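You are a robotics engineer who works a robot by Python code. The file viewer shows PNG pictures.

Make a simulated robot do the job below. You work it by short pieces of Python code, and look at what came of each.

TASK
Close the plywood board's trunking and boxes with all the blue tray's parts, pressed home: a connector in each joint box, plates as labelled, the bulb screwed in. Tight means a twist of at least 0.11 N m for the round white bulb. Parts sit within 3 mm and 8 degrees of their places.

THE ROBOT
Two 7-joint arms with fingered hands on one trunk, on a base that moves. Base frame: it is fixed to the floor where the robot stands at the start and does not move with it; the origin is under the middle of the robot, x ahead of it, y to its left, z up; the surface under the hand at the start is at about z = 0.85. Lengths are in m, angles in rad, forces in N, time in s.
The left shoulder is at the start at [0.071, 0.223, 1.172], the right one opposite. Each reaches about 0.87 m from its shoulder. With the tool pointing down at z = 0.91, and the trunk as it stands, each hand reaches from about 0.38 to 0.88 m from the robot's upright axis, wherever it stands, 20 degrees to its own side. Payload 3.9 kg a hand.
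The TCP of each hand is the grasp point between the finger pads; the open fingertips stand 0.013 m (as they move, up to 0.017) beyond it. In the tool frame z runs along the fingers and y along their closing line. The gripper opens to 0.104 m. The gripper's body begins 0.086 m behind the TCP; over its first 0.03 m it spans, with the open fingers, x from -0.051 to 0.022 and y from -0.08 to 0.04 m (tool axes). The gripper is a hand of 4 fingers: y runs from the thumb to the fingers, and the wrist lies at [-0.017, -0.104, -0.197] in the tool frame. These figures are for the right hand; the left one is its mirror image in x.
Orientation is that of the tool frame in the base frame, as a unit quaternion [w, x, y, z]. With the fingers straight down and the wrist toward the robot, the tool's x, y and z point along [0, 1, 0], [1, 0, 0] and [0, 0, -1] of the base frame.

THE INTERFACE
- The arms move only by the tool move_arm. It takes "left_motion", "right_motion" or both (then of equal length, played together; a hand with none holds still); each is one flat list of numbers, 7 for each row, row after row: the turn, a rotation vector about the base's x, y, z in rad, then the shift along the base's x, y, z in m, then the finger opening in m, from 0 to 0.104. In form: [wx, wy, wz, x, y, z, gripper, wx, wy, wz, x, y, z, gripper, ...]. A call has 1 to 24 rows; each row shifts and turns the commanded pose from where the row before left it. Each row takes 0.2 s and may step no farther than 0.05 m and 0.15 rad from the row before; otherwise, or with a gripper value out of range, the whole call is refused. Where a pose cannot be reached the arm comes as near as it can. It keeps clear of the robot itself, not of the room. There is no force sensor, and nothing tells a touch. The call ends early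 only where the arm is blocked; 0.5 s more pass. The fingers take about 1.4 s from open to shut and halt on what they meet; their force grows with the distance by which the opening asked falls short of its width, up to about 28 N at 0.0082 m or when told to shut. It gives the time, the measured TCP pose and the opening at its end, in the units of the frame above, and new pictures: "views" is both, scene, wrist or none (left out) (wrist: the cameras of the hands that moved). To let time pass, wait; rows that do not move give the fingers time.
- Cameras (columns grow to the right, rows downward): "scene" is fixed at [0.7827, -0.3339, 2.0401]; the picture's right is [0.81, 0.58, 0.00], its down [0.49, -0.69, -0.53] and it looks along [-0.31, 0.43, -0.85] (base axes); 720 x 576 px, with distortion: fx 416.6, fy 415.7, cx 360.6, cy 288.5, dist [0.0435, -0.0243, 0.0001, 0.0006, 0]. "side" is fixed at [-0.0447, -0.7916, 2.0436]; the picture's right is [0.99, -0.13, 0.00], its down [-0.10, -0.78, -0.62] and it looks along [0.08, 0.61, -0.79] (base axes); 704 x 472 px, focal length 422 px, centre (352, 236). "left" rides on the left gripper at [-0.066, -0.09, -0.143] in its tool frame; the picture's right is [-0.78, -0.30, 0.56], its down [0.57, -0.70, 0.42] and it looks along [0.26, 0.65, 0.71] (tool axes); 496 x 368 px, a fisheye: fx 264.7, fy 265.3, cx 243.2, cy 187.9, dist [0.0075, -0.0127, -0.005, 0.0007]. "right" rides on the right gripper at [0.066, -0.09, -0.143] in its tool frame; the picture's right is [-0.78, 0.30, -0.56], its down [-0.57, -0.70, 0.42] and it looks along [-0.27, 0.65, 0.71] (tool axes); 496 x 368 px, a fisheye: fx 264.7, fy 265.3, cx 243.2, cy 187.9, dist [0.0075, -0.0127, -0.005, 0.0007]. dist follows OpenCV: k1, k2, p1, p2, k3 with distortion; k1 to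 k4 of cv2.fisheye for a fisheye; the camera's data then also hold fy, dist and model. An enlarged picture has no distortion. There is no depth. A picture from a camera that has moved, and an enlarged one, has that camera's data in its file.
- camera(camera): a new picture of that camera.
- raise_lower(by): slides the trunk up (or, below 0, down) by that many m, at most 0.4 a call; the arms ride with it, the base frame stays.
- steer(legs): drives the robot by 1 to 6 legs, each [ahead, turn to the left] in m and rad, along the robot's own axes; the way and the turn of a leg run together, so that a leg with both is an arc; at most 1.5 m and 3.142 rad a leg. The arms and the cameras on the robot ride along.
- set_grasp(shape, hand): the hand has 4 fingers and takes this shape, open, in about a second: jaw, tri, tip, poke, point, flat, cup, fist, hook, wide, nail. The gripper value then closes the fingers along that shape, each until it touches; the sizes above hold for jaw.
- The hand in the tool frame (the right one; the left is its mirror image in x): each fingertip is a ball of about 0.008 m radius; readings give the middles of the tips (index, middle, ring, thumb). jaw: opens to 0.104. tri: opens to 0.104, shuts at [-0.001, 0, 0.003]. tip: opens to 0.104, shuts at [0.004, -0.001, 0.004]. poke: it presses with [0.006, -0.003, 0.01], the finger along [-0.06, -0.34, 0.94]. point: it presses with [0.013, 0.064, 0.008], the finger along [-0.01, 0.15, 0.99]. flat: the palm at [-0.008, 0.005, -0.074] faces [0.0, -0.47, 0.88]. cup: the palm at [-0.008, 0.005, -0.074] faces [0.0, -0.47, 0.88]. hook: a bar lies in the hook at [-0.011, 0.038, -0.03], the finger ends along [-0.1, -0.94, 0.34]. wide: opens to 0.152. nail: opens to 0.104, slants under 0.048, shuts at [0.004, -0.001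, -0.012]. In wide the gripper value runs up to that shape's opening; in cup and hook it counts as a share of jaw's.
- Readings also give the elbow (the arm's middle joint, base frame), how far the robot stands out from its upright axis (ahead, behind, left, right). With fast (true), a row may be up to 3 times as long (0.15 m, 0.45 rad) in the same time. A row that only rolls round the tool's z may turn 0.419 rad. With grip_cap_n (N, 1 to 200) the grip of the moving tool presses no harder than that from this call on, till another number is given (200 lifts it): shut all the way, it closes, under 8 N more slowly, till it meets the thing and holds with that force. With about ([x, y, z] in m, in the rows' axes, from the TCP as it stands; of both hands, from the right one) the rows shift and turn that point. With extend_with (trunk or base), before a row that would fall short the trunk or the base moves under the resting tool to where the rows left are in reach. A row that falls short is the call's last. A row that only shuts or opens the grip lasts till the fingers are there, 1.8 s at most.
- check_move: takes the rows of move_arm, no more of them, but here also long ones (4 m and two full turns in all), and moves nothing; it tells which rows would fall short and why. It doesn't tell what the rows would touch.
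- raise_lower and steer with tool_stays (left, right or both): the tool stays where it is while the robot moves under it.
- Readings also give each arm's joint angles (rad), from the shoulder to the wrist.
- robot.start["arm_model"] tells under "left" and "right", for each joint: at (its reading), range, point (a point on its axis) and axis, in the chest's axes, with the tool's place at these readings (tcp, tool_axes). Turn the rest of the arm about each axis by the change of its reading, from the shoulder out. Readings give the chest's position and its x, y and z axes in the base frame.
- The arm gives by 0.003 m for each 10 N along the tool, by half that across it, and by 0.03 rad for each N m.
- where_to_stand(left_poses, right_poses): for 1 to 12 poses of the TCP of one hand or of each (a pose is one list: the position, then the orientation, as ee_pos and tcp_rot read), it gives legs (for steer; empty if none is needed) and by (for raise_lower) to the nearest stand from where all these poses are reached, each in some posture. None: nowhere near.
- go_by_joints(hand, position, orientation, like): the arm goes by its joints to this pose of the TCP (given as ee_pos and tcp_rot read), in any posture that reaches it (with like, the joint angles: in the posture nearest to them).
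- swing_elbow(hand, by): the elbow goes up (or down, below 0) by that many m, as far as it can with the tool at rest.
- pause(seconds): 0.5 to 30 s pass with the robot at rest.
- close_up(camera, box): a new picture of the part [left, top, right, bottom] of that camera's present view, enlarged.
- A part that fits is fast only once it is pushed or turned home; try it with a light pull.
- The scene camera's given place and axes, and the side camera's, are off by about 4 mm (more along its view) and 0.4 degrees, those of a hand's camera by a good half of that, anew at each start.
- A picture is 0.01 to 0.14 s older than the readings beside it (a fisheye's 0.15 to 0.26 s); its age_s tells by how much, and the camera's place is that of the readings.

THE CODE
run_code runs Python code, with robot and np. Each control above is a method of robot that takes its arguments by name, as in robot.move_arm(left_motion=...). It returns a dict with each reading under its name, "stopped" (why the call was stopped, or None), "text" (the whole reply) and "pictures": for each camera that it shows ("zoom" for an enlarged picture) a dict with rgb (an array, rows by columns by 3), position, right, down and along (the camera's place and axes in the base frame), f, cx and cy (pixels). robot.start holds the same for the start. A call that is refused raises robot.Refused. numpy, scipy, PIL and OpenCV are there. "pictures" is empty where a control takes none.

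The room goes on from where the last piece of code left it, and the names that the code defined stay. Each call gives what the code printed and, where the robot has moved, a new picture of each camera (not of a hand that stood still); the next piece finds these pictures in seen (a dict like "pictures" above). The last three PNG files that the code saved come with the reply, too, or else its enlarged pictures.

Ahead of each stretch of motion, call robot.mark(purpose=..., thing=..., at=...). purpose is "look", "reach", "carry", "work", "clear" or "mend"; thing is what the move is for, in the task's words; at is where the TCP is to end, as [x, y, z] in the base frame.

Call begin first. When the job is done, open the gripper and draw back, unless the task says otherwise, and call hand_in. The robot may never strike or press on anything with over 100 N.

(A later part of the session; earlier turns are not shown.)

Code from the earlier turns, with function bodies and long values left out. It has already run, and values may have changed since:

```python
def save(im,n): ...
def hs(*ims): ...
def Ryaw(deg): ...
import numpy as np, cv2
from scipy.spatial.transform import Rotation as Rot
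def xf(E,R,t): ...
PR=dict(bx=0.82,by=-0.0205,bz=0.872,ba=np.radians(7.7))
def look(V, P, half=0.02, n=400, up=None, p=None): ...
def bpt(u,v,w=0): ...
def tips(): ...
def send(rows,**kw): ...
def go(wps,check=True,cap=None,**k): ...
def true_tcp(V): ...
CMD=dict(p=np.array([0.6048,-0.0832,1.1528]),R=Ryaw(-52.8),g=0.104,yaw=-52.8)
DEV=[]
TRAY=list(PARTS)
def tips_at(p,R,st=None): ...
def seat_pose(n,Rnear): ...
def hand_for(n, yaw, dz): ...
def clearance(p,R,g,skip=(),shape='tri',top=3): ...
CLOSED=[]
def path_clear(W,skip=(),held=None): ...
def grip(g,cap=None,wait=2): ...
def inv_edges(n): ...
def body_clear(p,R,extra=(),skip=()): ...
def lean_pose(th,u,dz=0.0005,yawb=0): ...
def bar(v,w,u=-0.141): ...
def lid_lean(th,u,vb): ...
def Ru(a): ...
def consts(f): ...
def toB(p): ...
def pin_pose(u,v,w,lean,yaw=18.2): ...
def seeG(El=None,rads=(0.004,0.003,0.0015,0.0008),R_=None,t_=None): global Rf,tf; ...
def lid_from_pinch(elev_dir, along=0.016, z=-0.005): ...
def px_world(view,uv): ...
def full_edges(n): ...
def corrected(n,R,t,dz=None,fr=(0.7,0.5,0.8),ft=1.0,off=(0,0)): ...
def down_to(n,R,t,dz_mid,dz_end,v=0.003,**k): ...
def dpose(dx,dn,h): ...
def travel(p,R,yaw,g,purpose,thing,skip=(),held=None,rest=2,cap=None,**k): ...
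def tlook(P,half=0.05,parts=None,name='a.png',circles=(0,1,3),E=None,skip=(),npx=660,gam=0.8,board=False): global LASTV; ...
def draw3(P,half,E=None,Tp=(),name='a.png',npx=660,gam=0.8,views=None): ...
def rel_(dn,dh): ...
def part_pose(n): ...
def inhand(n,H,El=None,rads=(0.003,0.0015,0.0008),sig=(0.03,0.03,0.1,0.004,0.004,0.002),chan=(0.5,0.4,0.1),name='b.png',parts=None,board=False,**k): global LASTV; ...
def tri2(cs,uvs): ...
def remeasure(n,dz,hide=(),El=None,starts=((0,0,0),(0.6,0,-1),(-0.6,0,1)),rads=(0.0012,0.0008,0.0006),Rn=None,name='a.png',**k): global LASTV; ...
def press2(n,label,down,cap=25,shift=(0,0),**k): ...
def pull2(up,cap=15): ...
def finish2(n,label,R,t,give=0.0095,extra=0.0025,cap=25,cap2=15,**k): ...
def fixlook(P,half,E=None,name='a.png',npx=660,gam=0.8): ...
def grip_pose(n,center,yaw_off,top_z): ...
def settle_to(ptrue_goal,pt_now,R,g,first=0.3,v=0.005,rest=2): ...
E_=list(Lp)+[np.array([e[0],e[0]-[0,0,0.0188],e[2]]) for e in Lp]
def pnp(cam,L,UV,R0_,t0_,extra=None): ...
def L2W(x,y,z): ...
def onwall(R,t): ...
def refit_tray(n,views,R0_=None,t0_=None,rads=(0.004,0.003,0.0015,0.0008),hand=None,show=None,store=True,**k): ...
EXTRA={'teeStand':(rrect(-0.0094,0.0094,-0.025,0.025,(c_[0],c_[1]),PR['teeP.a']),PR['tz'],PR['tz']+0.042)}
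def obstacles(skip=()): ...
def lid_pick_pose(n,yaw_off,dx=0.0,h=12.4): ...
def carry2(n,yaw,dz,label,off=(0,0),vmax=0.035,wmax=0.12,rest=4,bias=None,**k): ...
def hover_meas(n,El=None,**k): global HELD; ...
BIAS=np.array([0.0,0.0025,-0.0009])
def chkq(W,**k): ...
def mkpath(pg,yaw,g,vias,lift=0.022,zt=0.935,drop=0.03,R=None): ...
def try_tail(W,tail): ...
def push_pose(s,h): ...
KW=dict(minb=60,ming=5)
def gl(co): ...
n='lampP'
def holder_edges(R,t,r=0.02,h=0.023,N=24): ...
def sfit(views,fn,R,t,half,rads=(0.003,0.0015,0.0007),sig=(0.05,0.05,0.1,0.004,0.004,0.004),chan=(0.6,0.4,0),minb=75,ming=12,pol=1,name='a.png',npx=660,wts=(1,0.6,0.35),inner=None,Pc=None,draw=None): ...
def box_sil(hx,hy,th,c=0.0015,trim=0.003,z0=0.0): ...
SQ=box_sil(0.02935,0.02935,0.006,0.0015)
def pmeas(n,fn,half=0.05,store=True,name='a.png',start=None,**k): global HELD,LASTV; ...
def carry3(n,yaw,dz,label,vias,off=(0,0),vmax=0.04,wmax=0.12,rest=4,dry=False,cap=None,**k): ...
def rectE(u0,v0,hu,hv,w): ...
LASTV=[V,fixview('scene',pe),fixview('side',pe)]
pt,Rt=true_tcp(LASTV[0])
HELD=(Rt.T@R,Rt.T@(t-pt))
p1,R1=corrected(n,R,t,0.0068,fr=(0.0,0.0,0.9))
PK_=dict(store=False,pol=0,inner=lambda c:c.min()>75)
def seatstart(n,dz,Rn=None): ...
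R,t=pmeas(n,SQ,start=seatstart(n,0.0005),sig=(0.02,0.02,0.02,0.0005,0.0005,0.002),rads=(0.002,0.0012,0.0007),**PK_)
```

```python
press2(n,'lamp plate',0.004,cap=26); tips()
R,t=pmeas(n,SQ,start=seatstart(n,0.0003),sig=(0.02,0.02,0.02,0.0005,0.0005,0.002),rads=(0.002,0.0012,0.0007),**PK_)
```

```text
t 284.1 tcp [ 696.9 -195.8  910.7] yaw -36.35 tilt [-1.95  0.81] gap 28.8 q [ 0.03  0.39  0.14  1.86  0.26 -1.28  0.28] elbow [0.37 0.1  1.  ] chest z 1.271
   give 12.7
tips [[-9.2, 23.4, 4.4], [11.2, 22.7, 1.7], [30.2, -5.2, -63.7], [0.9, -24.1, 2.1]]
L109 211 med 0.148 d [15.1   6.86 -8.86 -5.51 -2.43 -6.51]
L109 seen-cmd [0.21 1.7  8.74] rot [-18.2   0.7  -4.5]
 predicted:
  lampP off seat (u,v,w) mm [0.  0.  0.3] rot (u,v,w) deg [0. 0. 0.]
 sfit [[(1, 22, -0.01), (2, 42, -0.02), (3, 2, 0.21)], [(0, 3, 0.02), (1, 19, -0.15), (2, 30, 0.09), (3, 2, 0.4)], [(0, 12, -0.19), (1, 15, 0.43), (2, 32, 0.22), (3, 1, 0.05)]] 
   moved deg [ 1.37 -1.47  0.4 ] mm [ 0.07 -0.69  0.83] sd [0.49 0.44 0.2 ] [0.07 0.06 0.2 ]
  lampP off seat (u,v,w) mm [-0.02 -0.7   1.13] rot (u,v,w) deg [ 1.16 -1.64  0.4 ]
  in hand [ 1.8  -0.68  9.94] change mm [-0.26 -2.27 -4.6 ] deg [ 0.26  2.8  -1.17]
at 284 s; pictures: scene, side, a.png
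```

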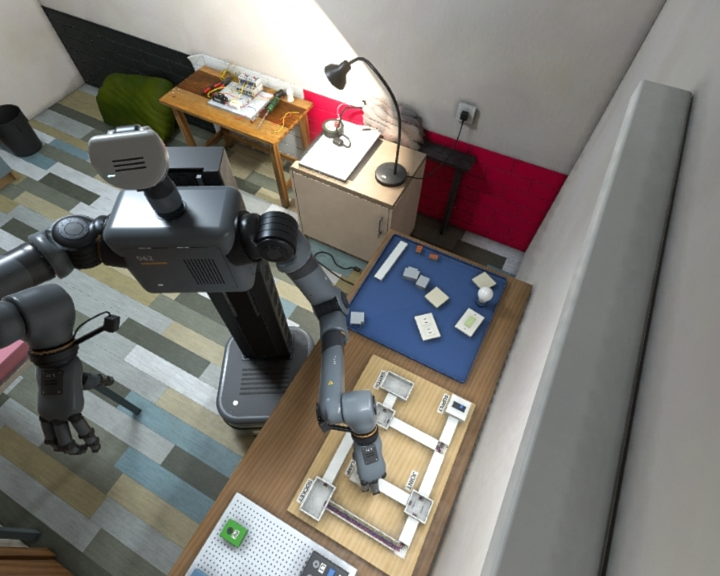

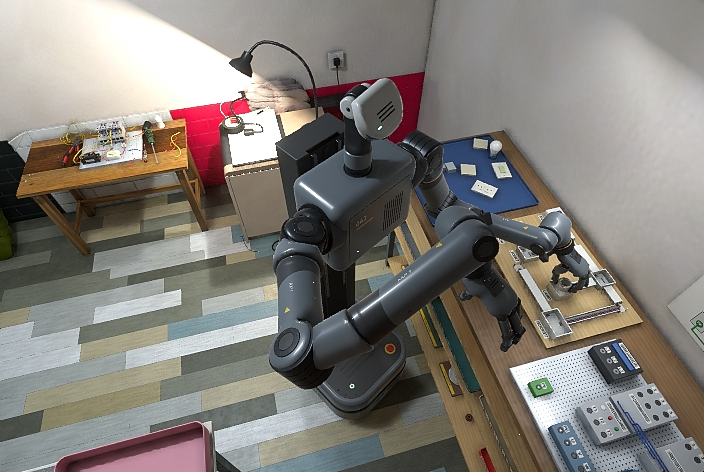

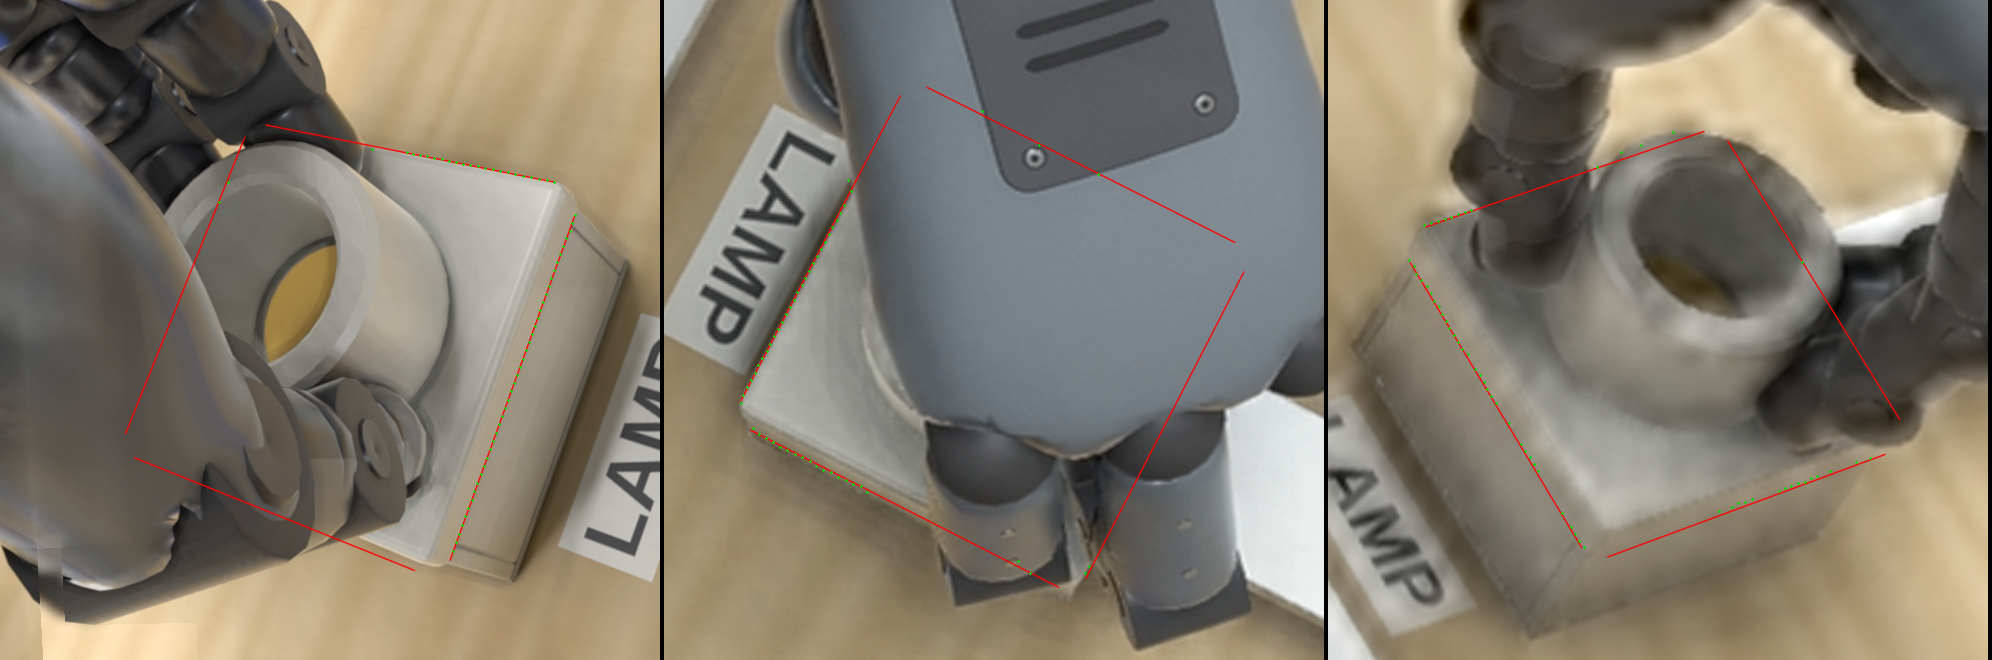

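```python
pull2(0.0127+0.003,cap=15); tips()
R,t=pmeas(n,SQ,start=seatstart(n,0.001),sig=(0.02,0.02,0.02,0.0005,0.0005,0.002),rads=(0.002,0.0012,0.0007),**PK_)
```

```text
t 285.6 tcp [ 696.9 -195.2  911.6] yaw -36.52 tilt [-1.64  1.48] gap 29.4 q [ 0.03  0.39  0.14  1.87  0.27 -1.3   0.28] elbow [0.37 0.1  1.01] chest z 1.271
   give -2.1
tips [[-9.2, 22.6, 5.6], [11.5, 24.6, 3.1], [30.2, -5.2, -63.7], [1.2, -23.8, 2.7]]
L110 229 med 0.046 d [-0.3  -1.49 -1.67  0.61  4.18 -0.05]
L110 seen-cmd [-1.44  3.35 -2.13] rot [-0.5 -0.8  2. ]
 predicted:
  lampP off seat (u,v,w) mm [0. 0. 1.] rot (u,v,w) deg [0. 0. 0.]
 sfit [[(0, 8, 0.12), (1, 25, 0.04), (2, 11, 0.04), (3, 3, -0.2)], [(0, 2, 0.09), (1, 7, -0.08), (2, 30, -0.06), (3, 2, 0.57)], [(0, 16, 0.24), (1, 21, -0.03), (2, 35, 0.0), (3, 2, -0.17)]] 
   moved deg [ 0.84 -0.71  0.38] mm [ 0.19 -0.07 -0.06] sd [0.42 0.47 0.17] [0.06 0.06 0.18]
  lampP off seat (u,v,w) mm [ 0.18 -0.1   0.94] rot (u,v,w) deg [ 0.73 -0.81  0.38]
  in hand [ 2.06  1.48 14.98] change mm [ 0.01 -0.11  0.45] deg [ 0.03  1.06 -0.77]
at 286 s; pictures: scene, right, side, a.png
```

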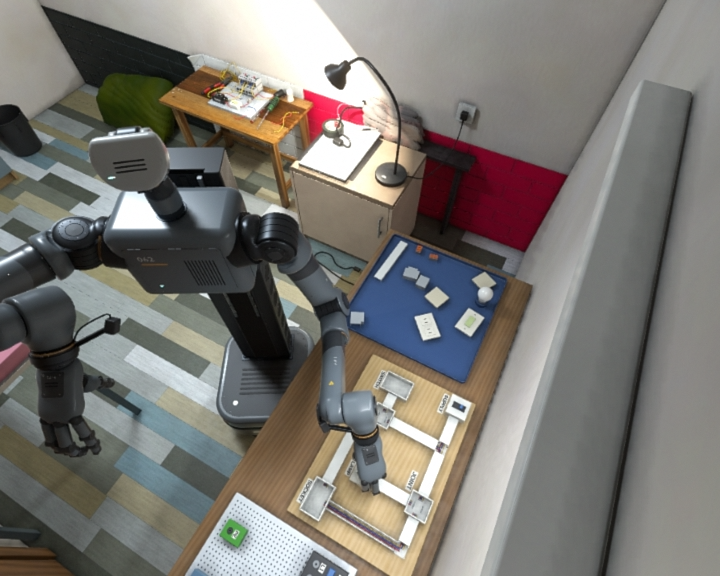

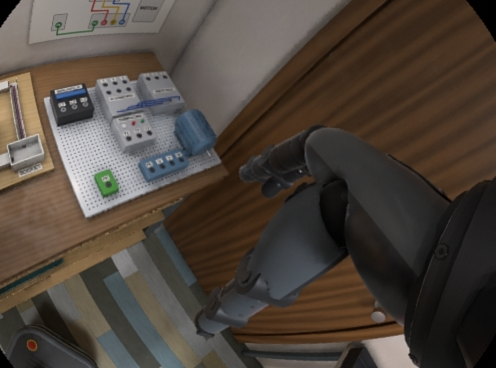

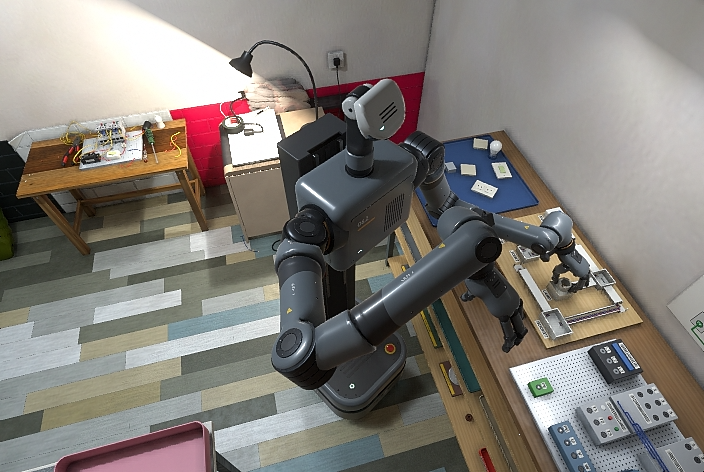

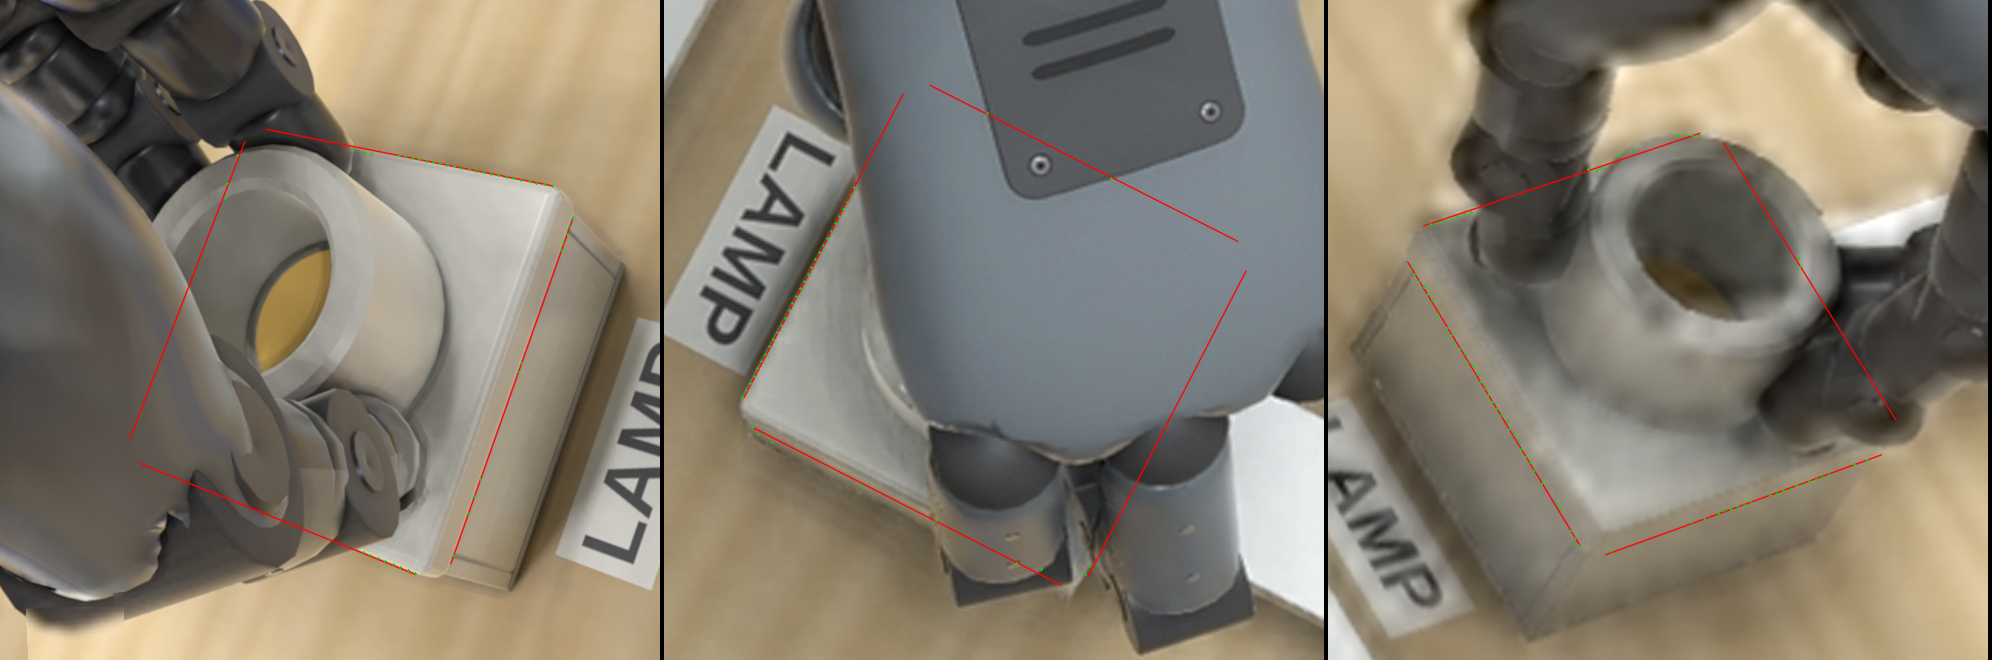

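```python
print([np.round(np.array(d)*1000,1).tolist() for d in DEV[-8:]])
pull2(0.0016,cap=15); tips()
R,t=pmeas(n,SQ,start=seatstart(n,0.001),sig=(0.02,0.02,0.02,0.0005,0.0005,0.002),rads=(0.002,0.0012,0.0007),**PK_)
```

```text
[[0.3, 1.8, -1.7], [-1.1, 2.1, 4.6], [-0.4, 3.0, 0.7], [-1.9, 3.2, -1.4], [-1.7, 4.1, -1.4], [-2.0, 3.2, 8.9], [-2.2, 3.2, 12.7], [-2.2, 3.8, -2.1]]
t 286.5 tcp [ 696.9 -195.3  912. ] yaw -36.52 tilt [-1.44  1.58] gap 29.3 q [ 0.03  0.39  0.14  1.87  0.27 -1.3   0.28] elbow [0.37 0.1  1.01] chest z 1.271
   give -3.3
tips [[-9.2, 22.6, 5.6], [11.5, 24.6, 3.1], [30.2, -5.2, -63.7], [1.2, -23.8, 2.7]]
L111 228 med 0.041 d [-1.58 -1.69 -1.76  1.26  4.67  0.85]
L111 seen-cmd [-1.43  3.29 -3.35] rot [ 0.4 -0.4  2.9]
 predicted:
  lampP off seat (u,v,w) mm [0. 0. 1.] rot (u,v,w) deg [0. 0. 0.]
 sfit [[(0, 8, 0.13), (1, 25, 0.04), (2, 13, 0.04), (3, 1, -0.03)], [(0, 2, -0.33), (1, 7, 0.51), (2, 30, -0.06), (3, 3, 0.58)], [(0, 12, 0.22), (1, 17, -0.11), (2, 30, -0.06), (3, 4, -0.27)]] 
   moved deg [ 1.03 -0.67  0.5 ] mm [ 0.18 -0.02  0.03] sd [0.45 0.34 0.18] [0.06 0.06 0.16]
  lampP off seat (u,v,w) mm [ 0.17 -0.05  1.03] rot (u,v,w) deg [ 0.93 -0.8   0.5 ]
  in hand [ 2.13  1.41 15.27] change mm [ 0.08 -0.18  0.74] deg [ 0.12  1.16 -0.85]
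at 287 s; pictures: scene, side, a.png
```

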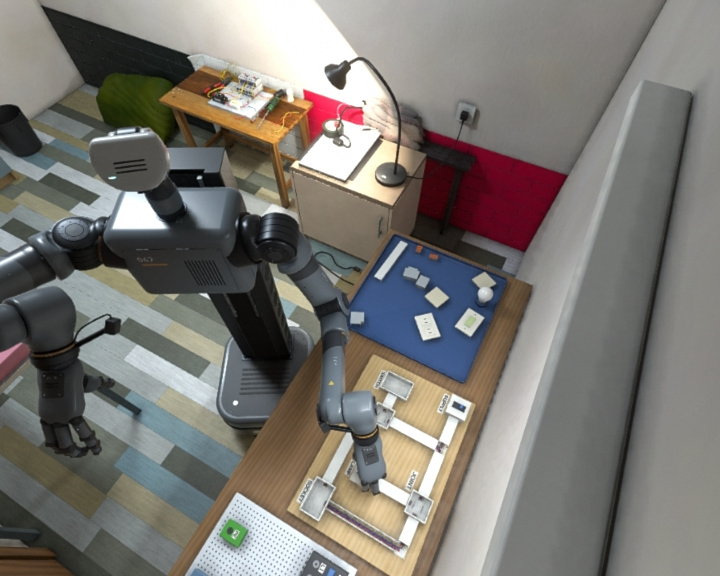

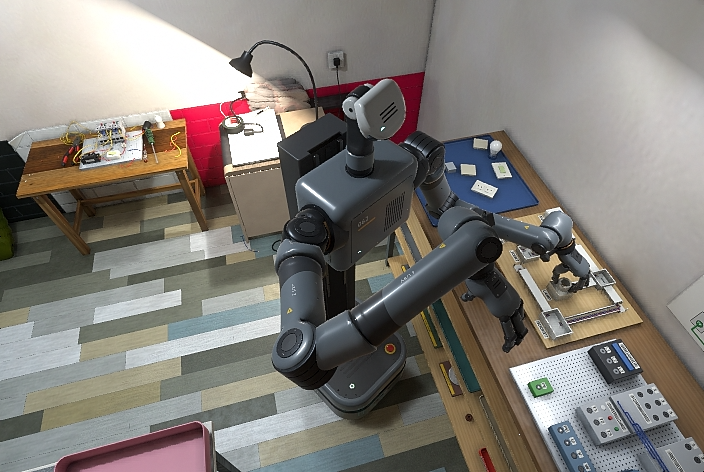

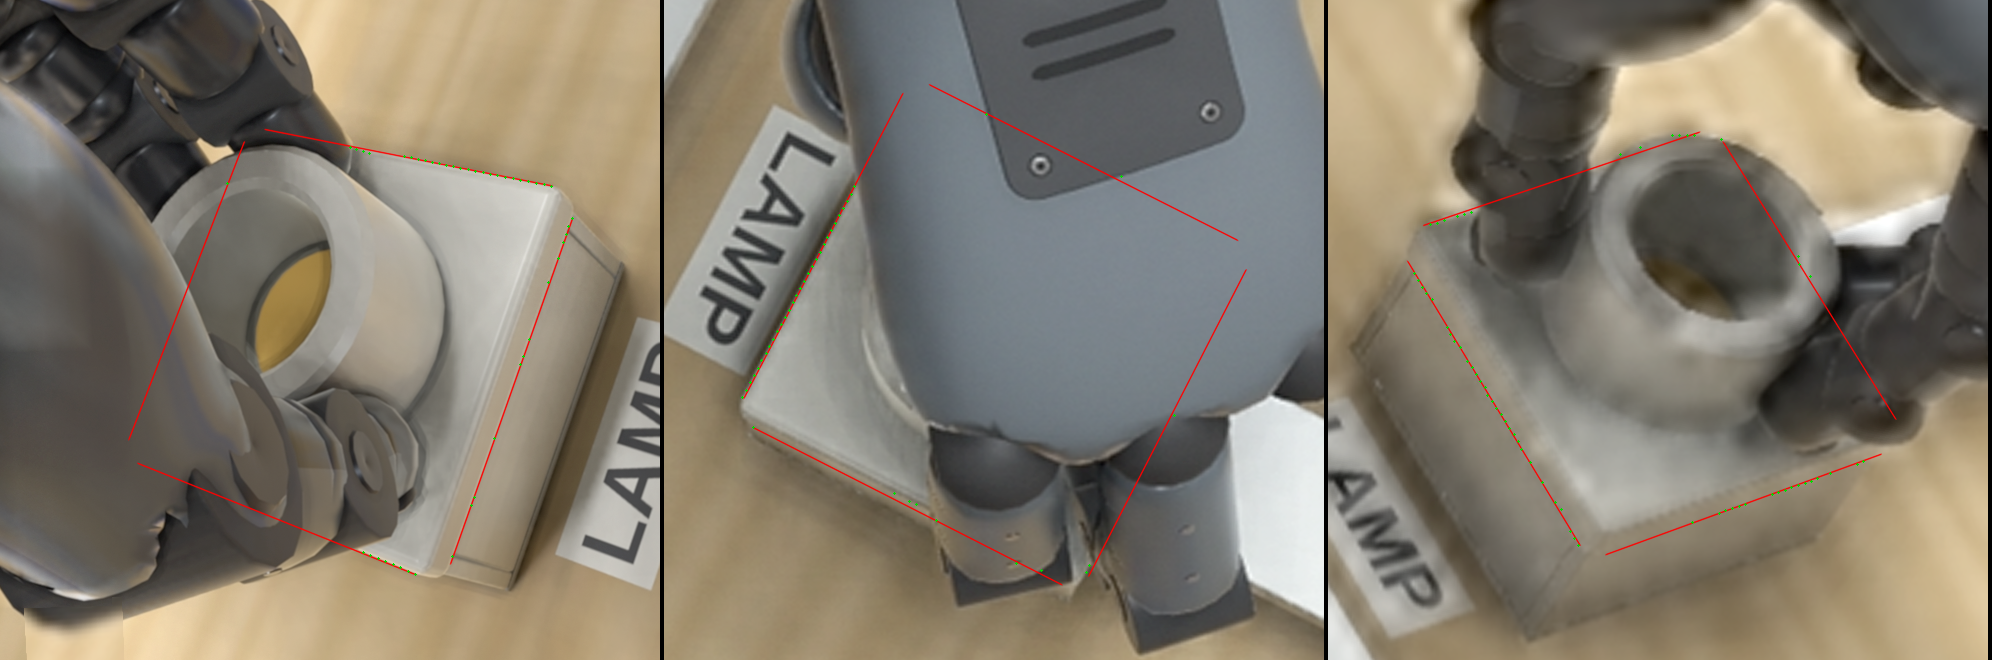

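```python
CLOSED.append('lamp')
print([(o[0],)+tuple(np.round(x,4) if np.isscalar(x) else '' for x in o[1:]) for o in obstacles() if 'lamp' in o[0]])
cL=bpt(PR['uL'],PR['vJ'],0)
EXTRA['holder']=([cL[:2]+0.021*np.array([np.cos(a),np.sin(a)]) for a in np.linspace(0,2*np.pi,12,endpoint=False)],)+tuple(obstacles()[0][2:])
print(type(obstacles()[0][1]),len(obstacles()[0]),obstacles()[0][0],obstacles()[0][2:])
def vgrip(n,sy,ang,dist,top_z,side=0.8):
    """thumb in the inner corner (23.9, sy*23.9); the pinch line leans by ang into the corner"""
    d=np.array([-np.cos(np.radians(ang)),-sy*np.sin(np.radians(ang))]); th=np.array([23.9,sy*23.9])
    lat=np.array([-d[1],d[0]]); lat=lat*np.sign(lat[0])
    c=th+d*dist+lat*side; Rp_,tp_=part_pose(n)
    yaw=np.degrees(PR[n+'.a']+np.arctan2(d[1],d[0])); yaw=(yaw+180)%360-180; R=Ryaw(yaw)
    return tp_+Rp_@np.array([c[0],c[1],0])/1000+R@np.array([-0.0003,0,-top_z/1000]),R,yaw
pg,Rg,yg=vgrip('teeP',-1,22,28.8,-3.0); print(pg,yg,clearance(pg,Rg,0.056,skip=('teeP','holder')))
```

```text
[('lamp', '', np.float64(0.8637), np.float64(0.8956))]
<class 'numpy.ndarray'> 4 A (0.8540714852907564, np.float64(0.8640714852907564))
[0.4747 0.4176 0.8698] -95.85045168421539 [(8.6, 'capP'), (45.8, 'c1'), (55.4, 'jl1')]
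at 287 s; pictures: none, as the robot has not moved
```

```python
EXTRA['holder']=(np.array([cL[:2]+0.021*np.array([np.cos(a),np.sin(a)]) for a in np.linspace(0,2*np.pi,12,endpoint=False)]),0.8956,0.9196)
n='teeP'
Rp_,tp_=part_pose(n); H_=(Rg.T@Rp_,Rg.T@(tp_-pg))
Hs=HELD; HELD=H_; pp,Rpp=hand_for(n,-14,0.0); HELD=Hs
print(pp,np.degrees(np.arctan2(Rpp[1,1],Rpp[0,1])),clearance(pp,Rpp,0.040,top=5),clearance(pp,Rpp,0.056,top=5))
def leave(g,lift=0.03,v=0.015):
    return [(CMD['p']+np.array([0,0,lift]),CMD['R'],g,v,CMD['yaw'])]
ph=pg+np.array([0,0,0.014])-BIAS
W=mkpath(ph,yg,0.056,[(630,120,-60),(520,330,-88)],lift=0.035,zt=0.945,drop=0.025)
path_clear(W[1:],skip=(n,)); print(chkq(W))
```

```text
[ 0.8292 -0.009   0.8795] -14.30307866401242 [(1.4, 'runC'), (2.3, 'runF'), (5.5, 'runD'), (22.5, 'wall'), (53.9, 'supply')] [(4.4, 'runC'), (9.7, 'runF'), (11.1, 'runD'), (18.8, 'wall'), (53.1, 'supply')]
rows 20 -4:holder -4:holder 24 28 31 36 39 43 55 68 68 70 69 58 43 31 19 13 12 12
(True, '')
at 287 s; pictures: scene, side
```

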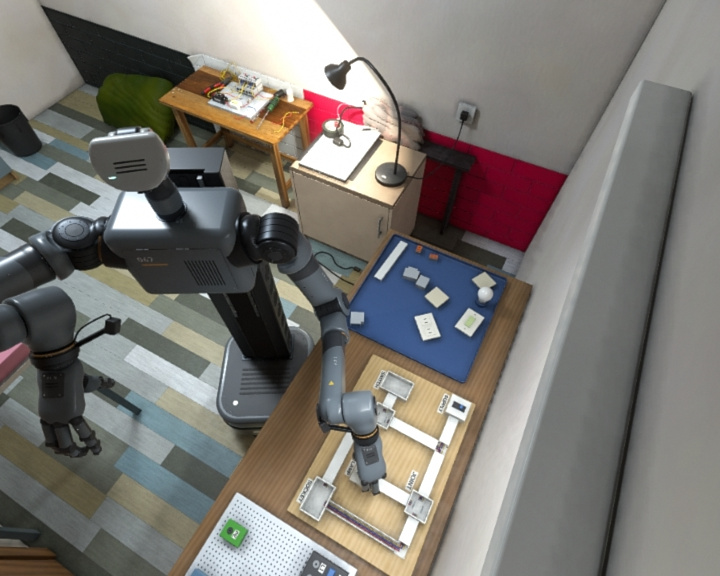

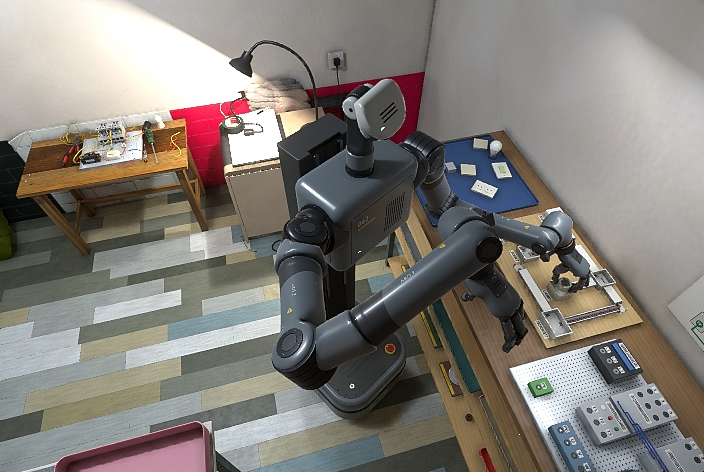

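```python
def letgo(g,label,back=0.002):
    robot.mark(purpose='clear',thing=label,at=[float(x) for x in CMD['p']+np.array([0,0,0.03])])
    send([[0,0,0,0,0,-back,CMD['g']],[0,0,0,0,0,0,g]])
letgo(0.056,'lamp plate')
W=mkpath(ph,yg,0.056,[(630,120,-60),(520,330,-88)],lift=0.04,zt=0.95,drop=0.025)
path_clear(W,skip=(n,))
robot.mark(purpose='reach',thing='tee',at=[float(x) for x in pg])
go(W,check=False,rest=4)
pt,Rt,Tp=tlook(tp_+np.array([0,0,-0.005]),0.05,E=xf(E_,Rp_,tp_))
print(np.round((pt-pg)*1000,1), np.round((Tp-tp_)@Rp_*1000,1))
```

```text
rows 22 6:holder 14 22 22 43 52 50 50 49 49 59 73 73 75 74 62 45 31 19 13 12 12
t 293.5 tcp [473.5 417.5 885.2] yaw -95.39 tilt [-0.11  0.12] gap 56.0 q [-0.91  0.47  1.19  1.44  1.6  -1.87 -1.97] elbow [0.22 0.32 1.13] chest z 1.270
   read-cmd [-1.2  2.4  0.5] dyaw 0.46
L112 143 med 0.085 d [-1.89 -3.23 -8.57  1.6   2.27 -2.34]
L112 seen-cmd [-0.21  3.61 -0.18] rot [-2.4  3.   8.6]
[-0.2  1.1 14.7] [[-29.8  10.3   7.9]
 [-38.9  -8.4   7.7]
 [ -5.9 -42.8  66.3]
 [ 32.1 -26.7   9.1]]
at 294 s; pictures: scene, left, side, a.png
```

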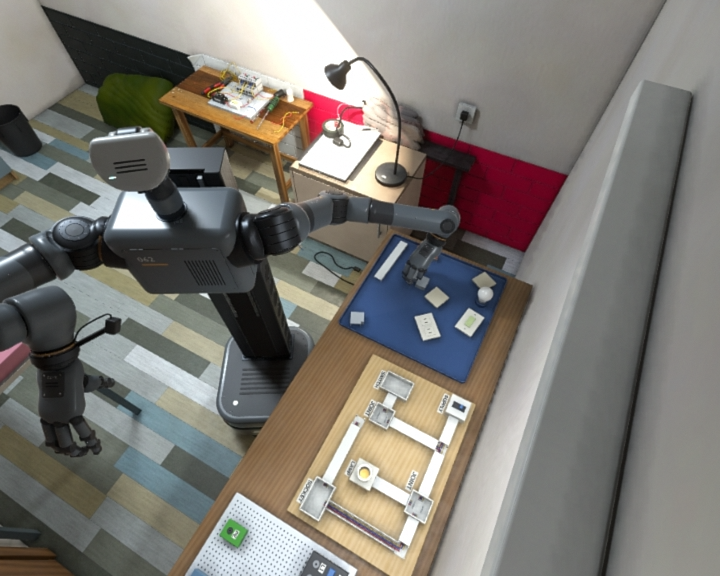

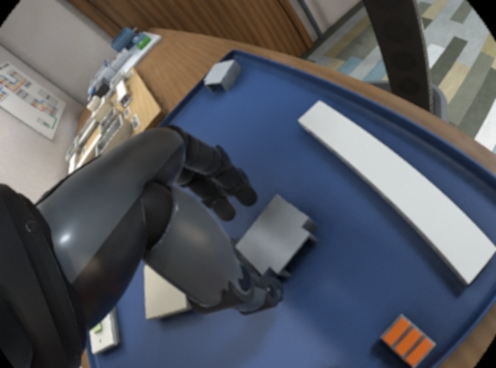

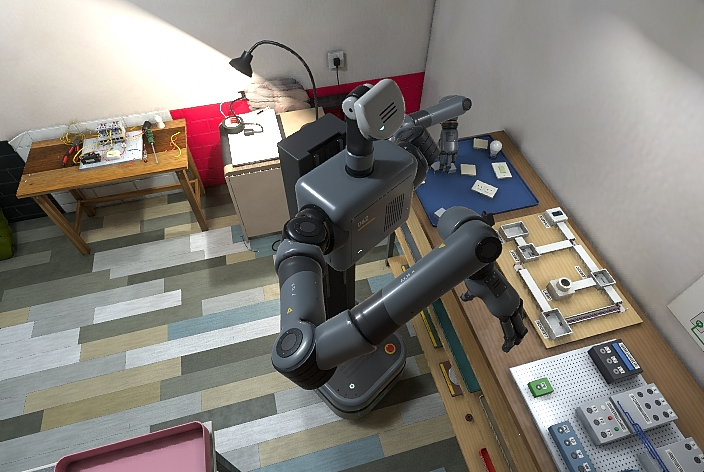

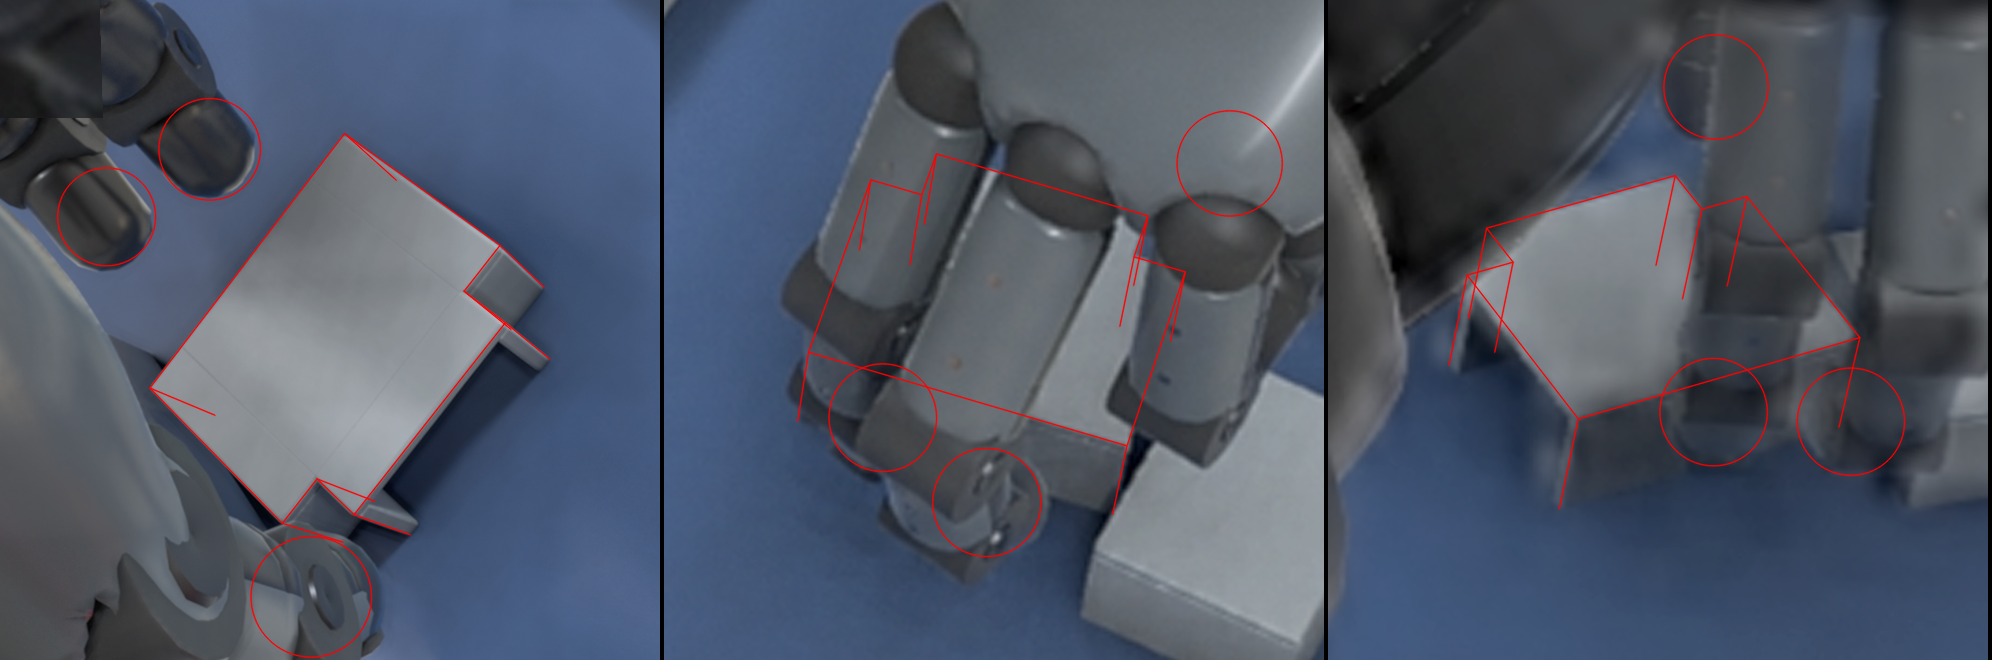

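```python
settle_to(pg,pt,Rg,0.054,v=0.006,rest=1)
HELD=H_
grip(0,cap=7,wait=4)
HELD,R,t=inhand(n,HELD,El=E_,parts=[m for m in TRAY if m!=n],**KW)
pt,Rt=true_tcp(LASTV[0]); Tp=np.array(tips_at(pt,Rt)); print(np.round((Tp-t)@R*1000,1), np.round(np.degrees(Rot.from_matrix(R@Rp_.T).as_rotvec()),2),np.round((t-tp_)*1000,1))
```

```text
t 294.6 tcp [472.9 416.2 868.8] yaw -95.39 tilt [-0.11  0.12] gap 53.3 q [-0.89  0.46  1.16  1.42  1.58 -1.85 -1.99] elbow [0.22 0.32 1.12] chest z 1.270
   read-cmd [-2.1  2.2 -1.2] dyaw 0.46
t 296.5 tcp [473.  416.2 868.9] yaw -95.39 tilt [-0.11  0.12] gap 33.0 q [-0.89  0.46  1.16  1.42  1.58 -1.85 -1.99] elbow [0.22 0.32 1.12] chest z 1.270
tips [[-8.8, 25.1, 3.5], [10.5, 17.2, 4.6], [29.4, -7.1, -56.6], [0.5, -30.8, 3.1]]
L113 105 med 0.048 d [-1.85 -2.31 -8.97  2.2   1.9  -1.57]
L113 seen-cmd [-0.75  3.08 -0.9 ] rot [-1.9  3.8  8.4]
 fit teeP [('left', [17, 4, 4, 21, 26, 0, 0, 0, 0, 10, 11, 10, 9, 0, 0, 0], 0.04), ('scene', [0, 0, 0, 9, 1, 0, 0, 0, 0, 0, 0, 1, 0, 0, 0, 0], 0.4), ('side', [13, 1, 3, 8, 10, 0, 0, 0, 0, 4, 2, 7, 7, 0, 0, 10], 0.32)] moved deg [-1.81 -1.4   0.53] mm [-1.18  0.72  0.67] sd [0.19 0.24 0.12] [0.04 0.07 0.1 ]
Traceback (most recent call last):
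  File "code182", line 4, in <module>
    HELD,R,t=inhand(n,HELD,El=E_,parts=[m for m in TRAY if m!=n],**KW)
             ~~~~~~^^^^^^^^^^^^^^^^^^^^^^^^^^^^^^^^^^^^^^^^^^^^^^^^^^^
  File "code109", line 11, in inhand
    show_pose(n,LASTV,R,t,El=El,name=name)
    ~~~~~~~~~^^^^^^^^^^^^^^^^^^^^^^^^^^^^^
TypeError: list indices must be integers or slices, not tuple
at 296 s; pictures: scene, left, side, 3565_zoom.png, 3567_zoom.png, 3569_zoom.png
```

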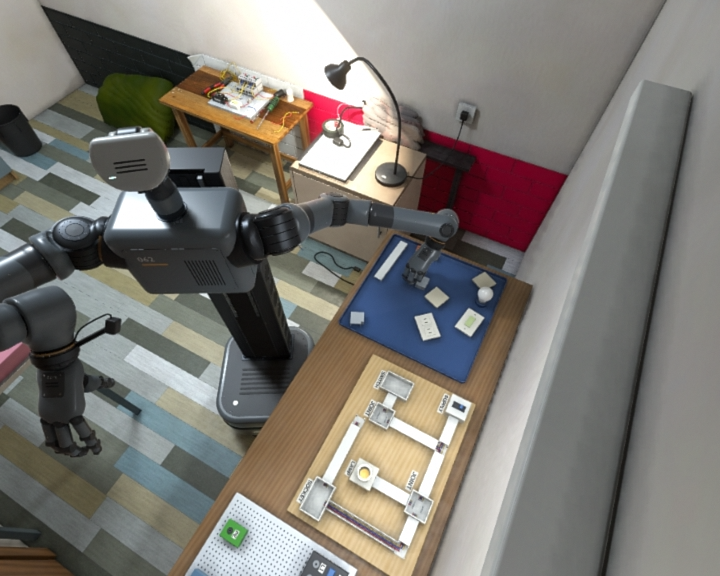

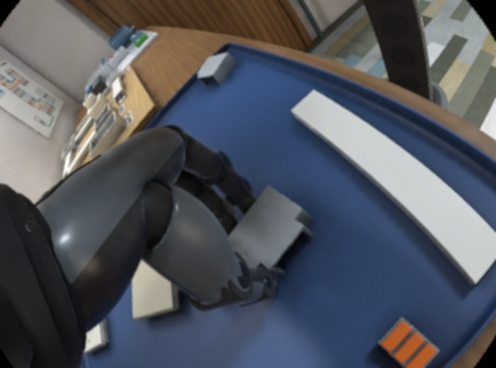

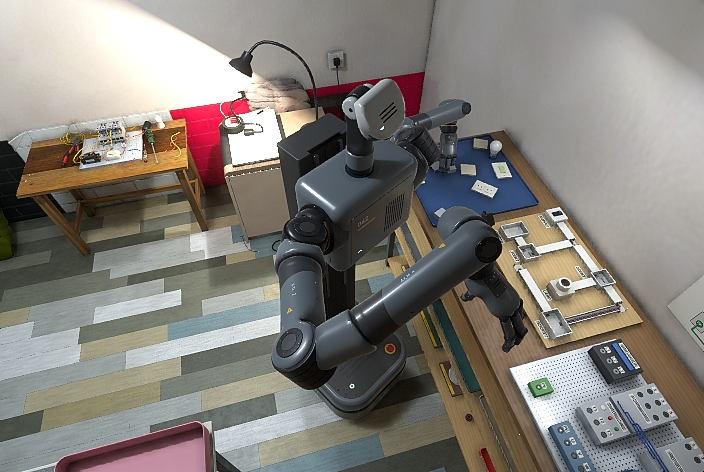

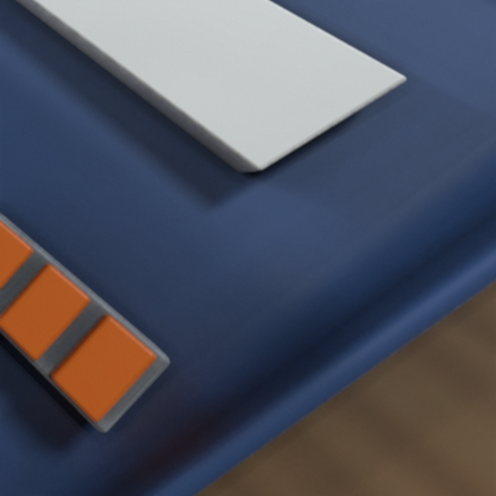

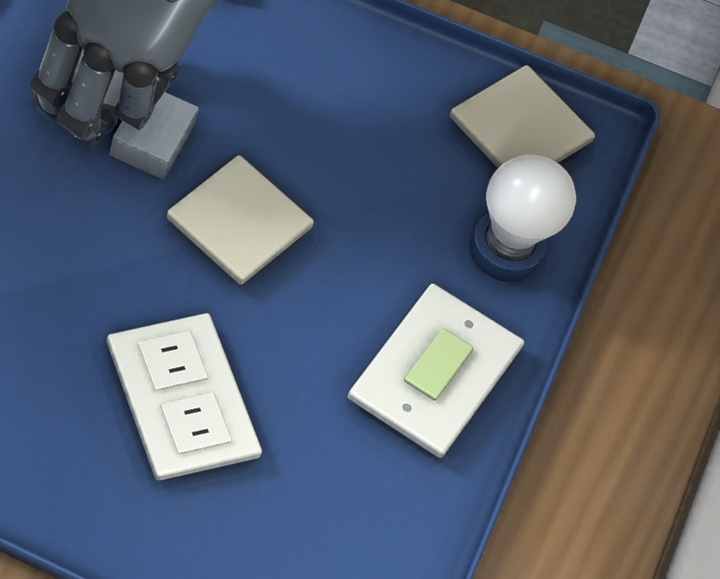

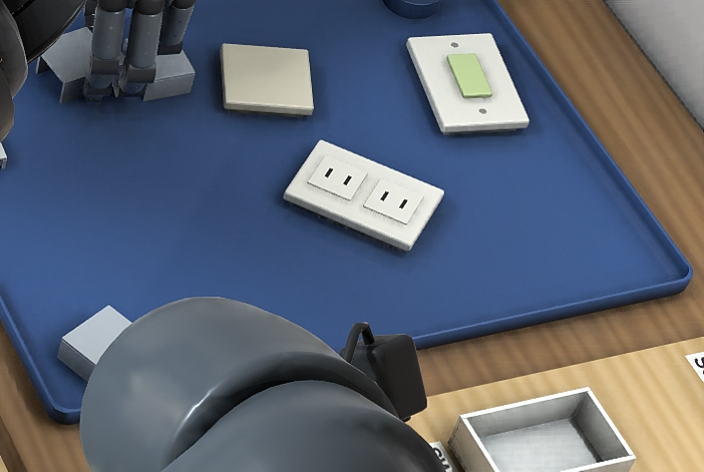

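```python
ET=np.array(E_)
robot.mark(purpose='carry',thing='tee',at=[0.829,-0.009,0.88])
go([(CMD['p']+np.array([0,0,0.024]),CMD['R'],0.0,0.008,CMD['yaw'])],rest=3,cap=11); tips()
HELD,R,t=inhand(n,HELD,El=ET,parts=[m for m in TRAY if m!=n],**KW)
pt,Rt=true_tcp(LASTV[0]); Tp=np.array(tips_at(pt,Rt)); print(np.round((Tp-t)@R*1000,1), np.round(np.degrees(Rot.from_matrix(R@Rp_.T).as_rotvec()),2),np.round((t-tp_)*1000,1))
```

```text
t 298.2 tcp [474.  417.4 892.1] yaw -95.39 tilt [-0.11  0.12] gap 30.3 q [-0.92  0.46  1.2   1.47  1.61 -1.88 -1.95] elbow [0.21 0.32 1.13] chest z 1.270
   read-cmd [-1.   3.4 -1.9] dyaw 0.46
tips [[-8.7, 23.8, 3.7], [10.1, 16.1, 4.1], [30.1, -4.9, -63.9], [-0.1, -29.1, 2.6]]
L114 118 med 0.091 d [-2.02 -1.52 -9.14  2.52  1.59 -1.2 ]
L114 seen-cmd [-1.11  2.75 -1.21] rot [-1.3  4.4  8.3]
 fit teeP [('left', [18, 4, 4, 21, 5, 0, 0, 0, 0, 11, 11, 11, 10, 0, 0, 0], 0.05), ('scene', [0, 0, 0, 13, 1, 2, 0, 0, 0, 0, 0, 0, 2, 1, 0, 0], 0.21), ('side', [1, 0, 0, 8, 9, 0, 0, 0, 0, 0, 1, 0, 11, 0, 0, 3], 0.19)] moved deg [-2.38 -1.02 -0.37] mm [-1.37  0.36 -0.05] sd [0.31 0.28 0.12] [0.04 0.12 0.16]
  in hand [-13.5    2.08  -2.95] change mm [-1.4  -0.23  0.05] deg [-2.28  1.24  0.38]
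[[-21.6   3.6  -7.6]
 [-21.4 -16.7  -8.1]
 [-12.3 -43.4  60.2]
 [ 24.3 -23.9  -4.6]] [-2.46 -0.76  0.1 ] [-2.2 -0.6 23. ]
at 298 s; pictures: scene, left, side, b.png
```

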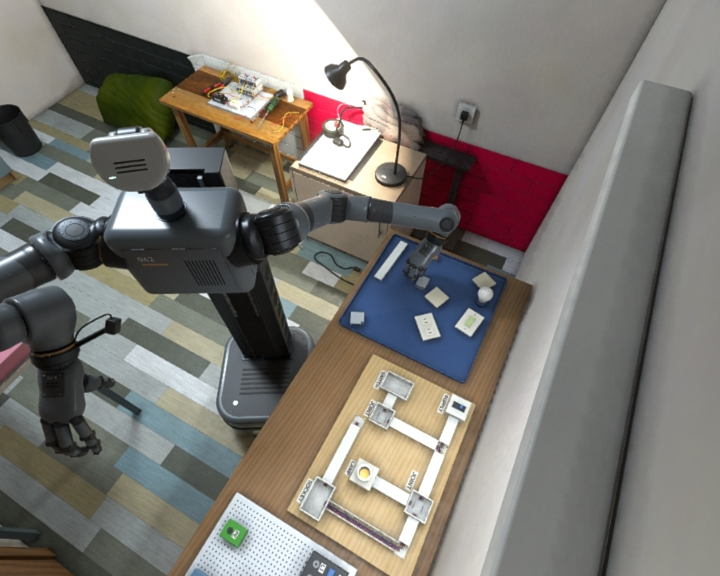

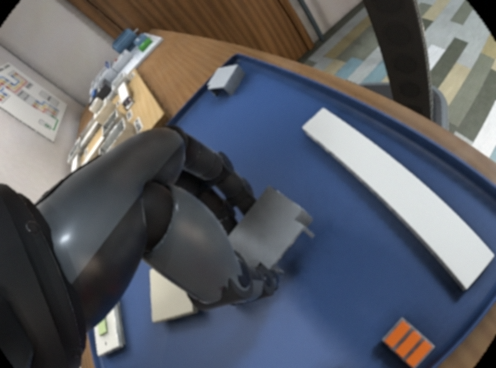

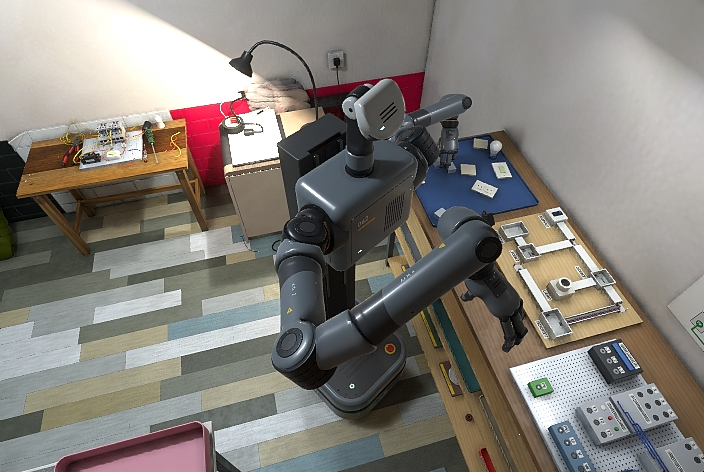

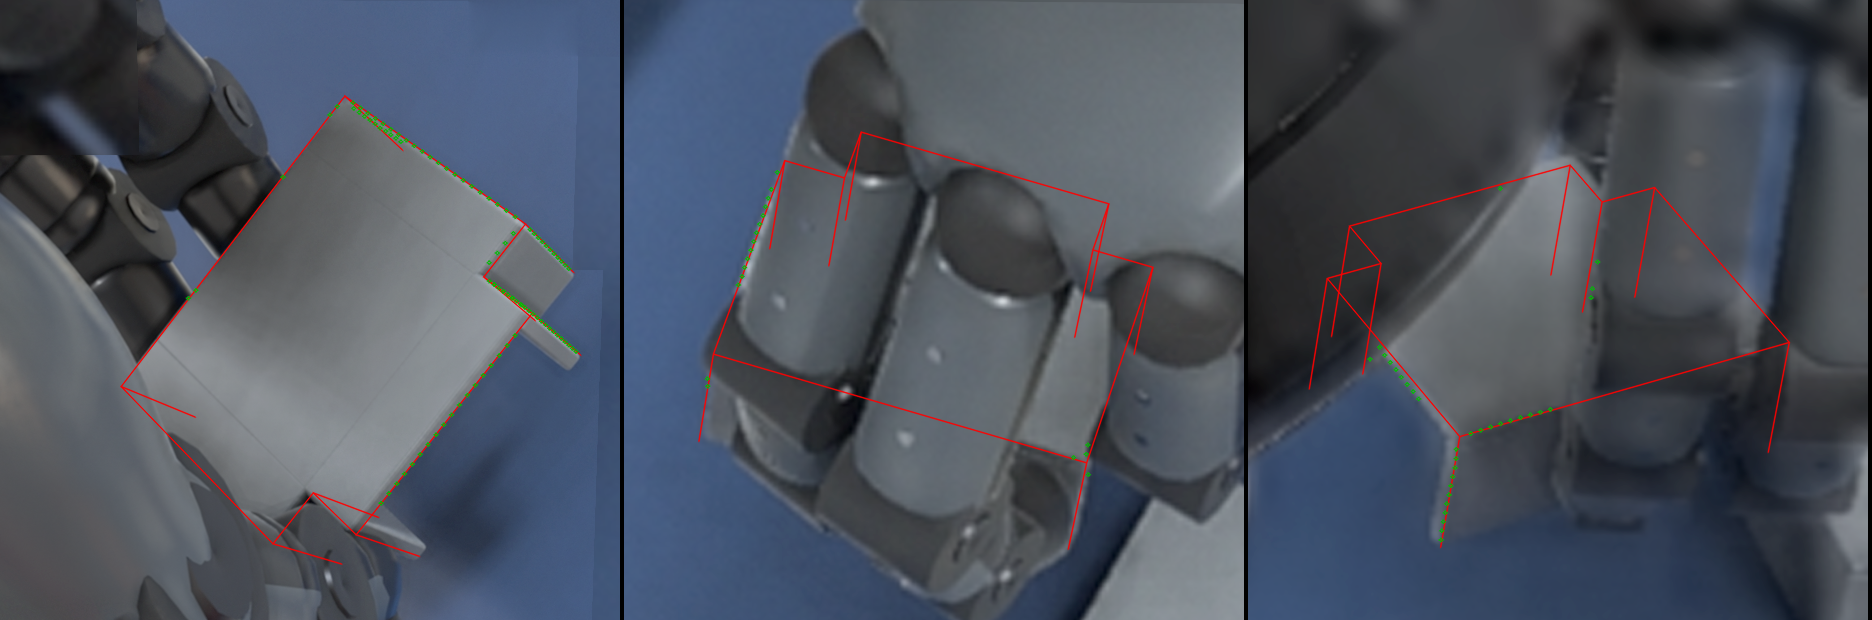

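```python
Pc=t+np.array([0,0,-0.006])
imA,camA=look(LASTV[0],Pc,0.038,1100); imB,camB=look(LASTV[1],Pc,0.038,880); imC,camC=look(LASTV[2],Pc,0.038,880)
gm=lambda im,g=0.6:(255*(np.asarray(im)/255.)**g).astype(np.uint8)
save(gm(imA),'a.png'); save(hs(gm(imB),gm(imC)),'b.png')
print(np.round(R.T@(camA['position']-t)*1000))
```

```text
[ 96.  13. 145.]
at 298 s; pictures: a.png, b.png
```

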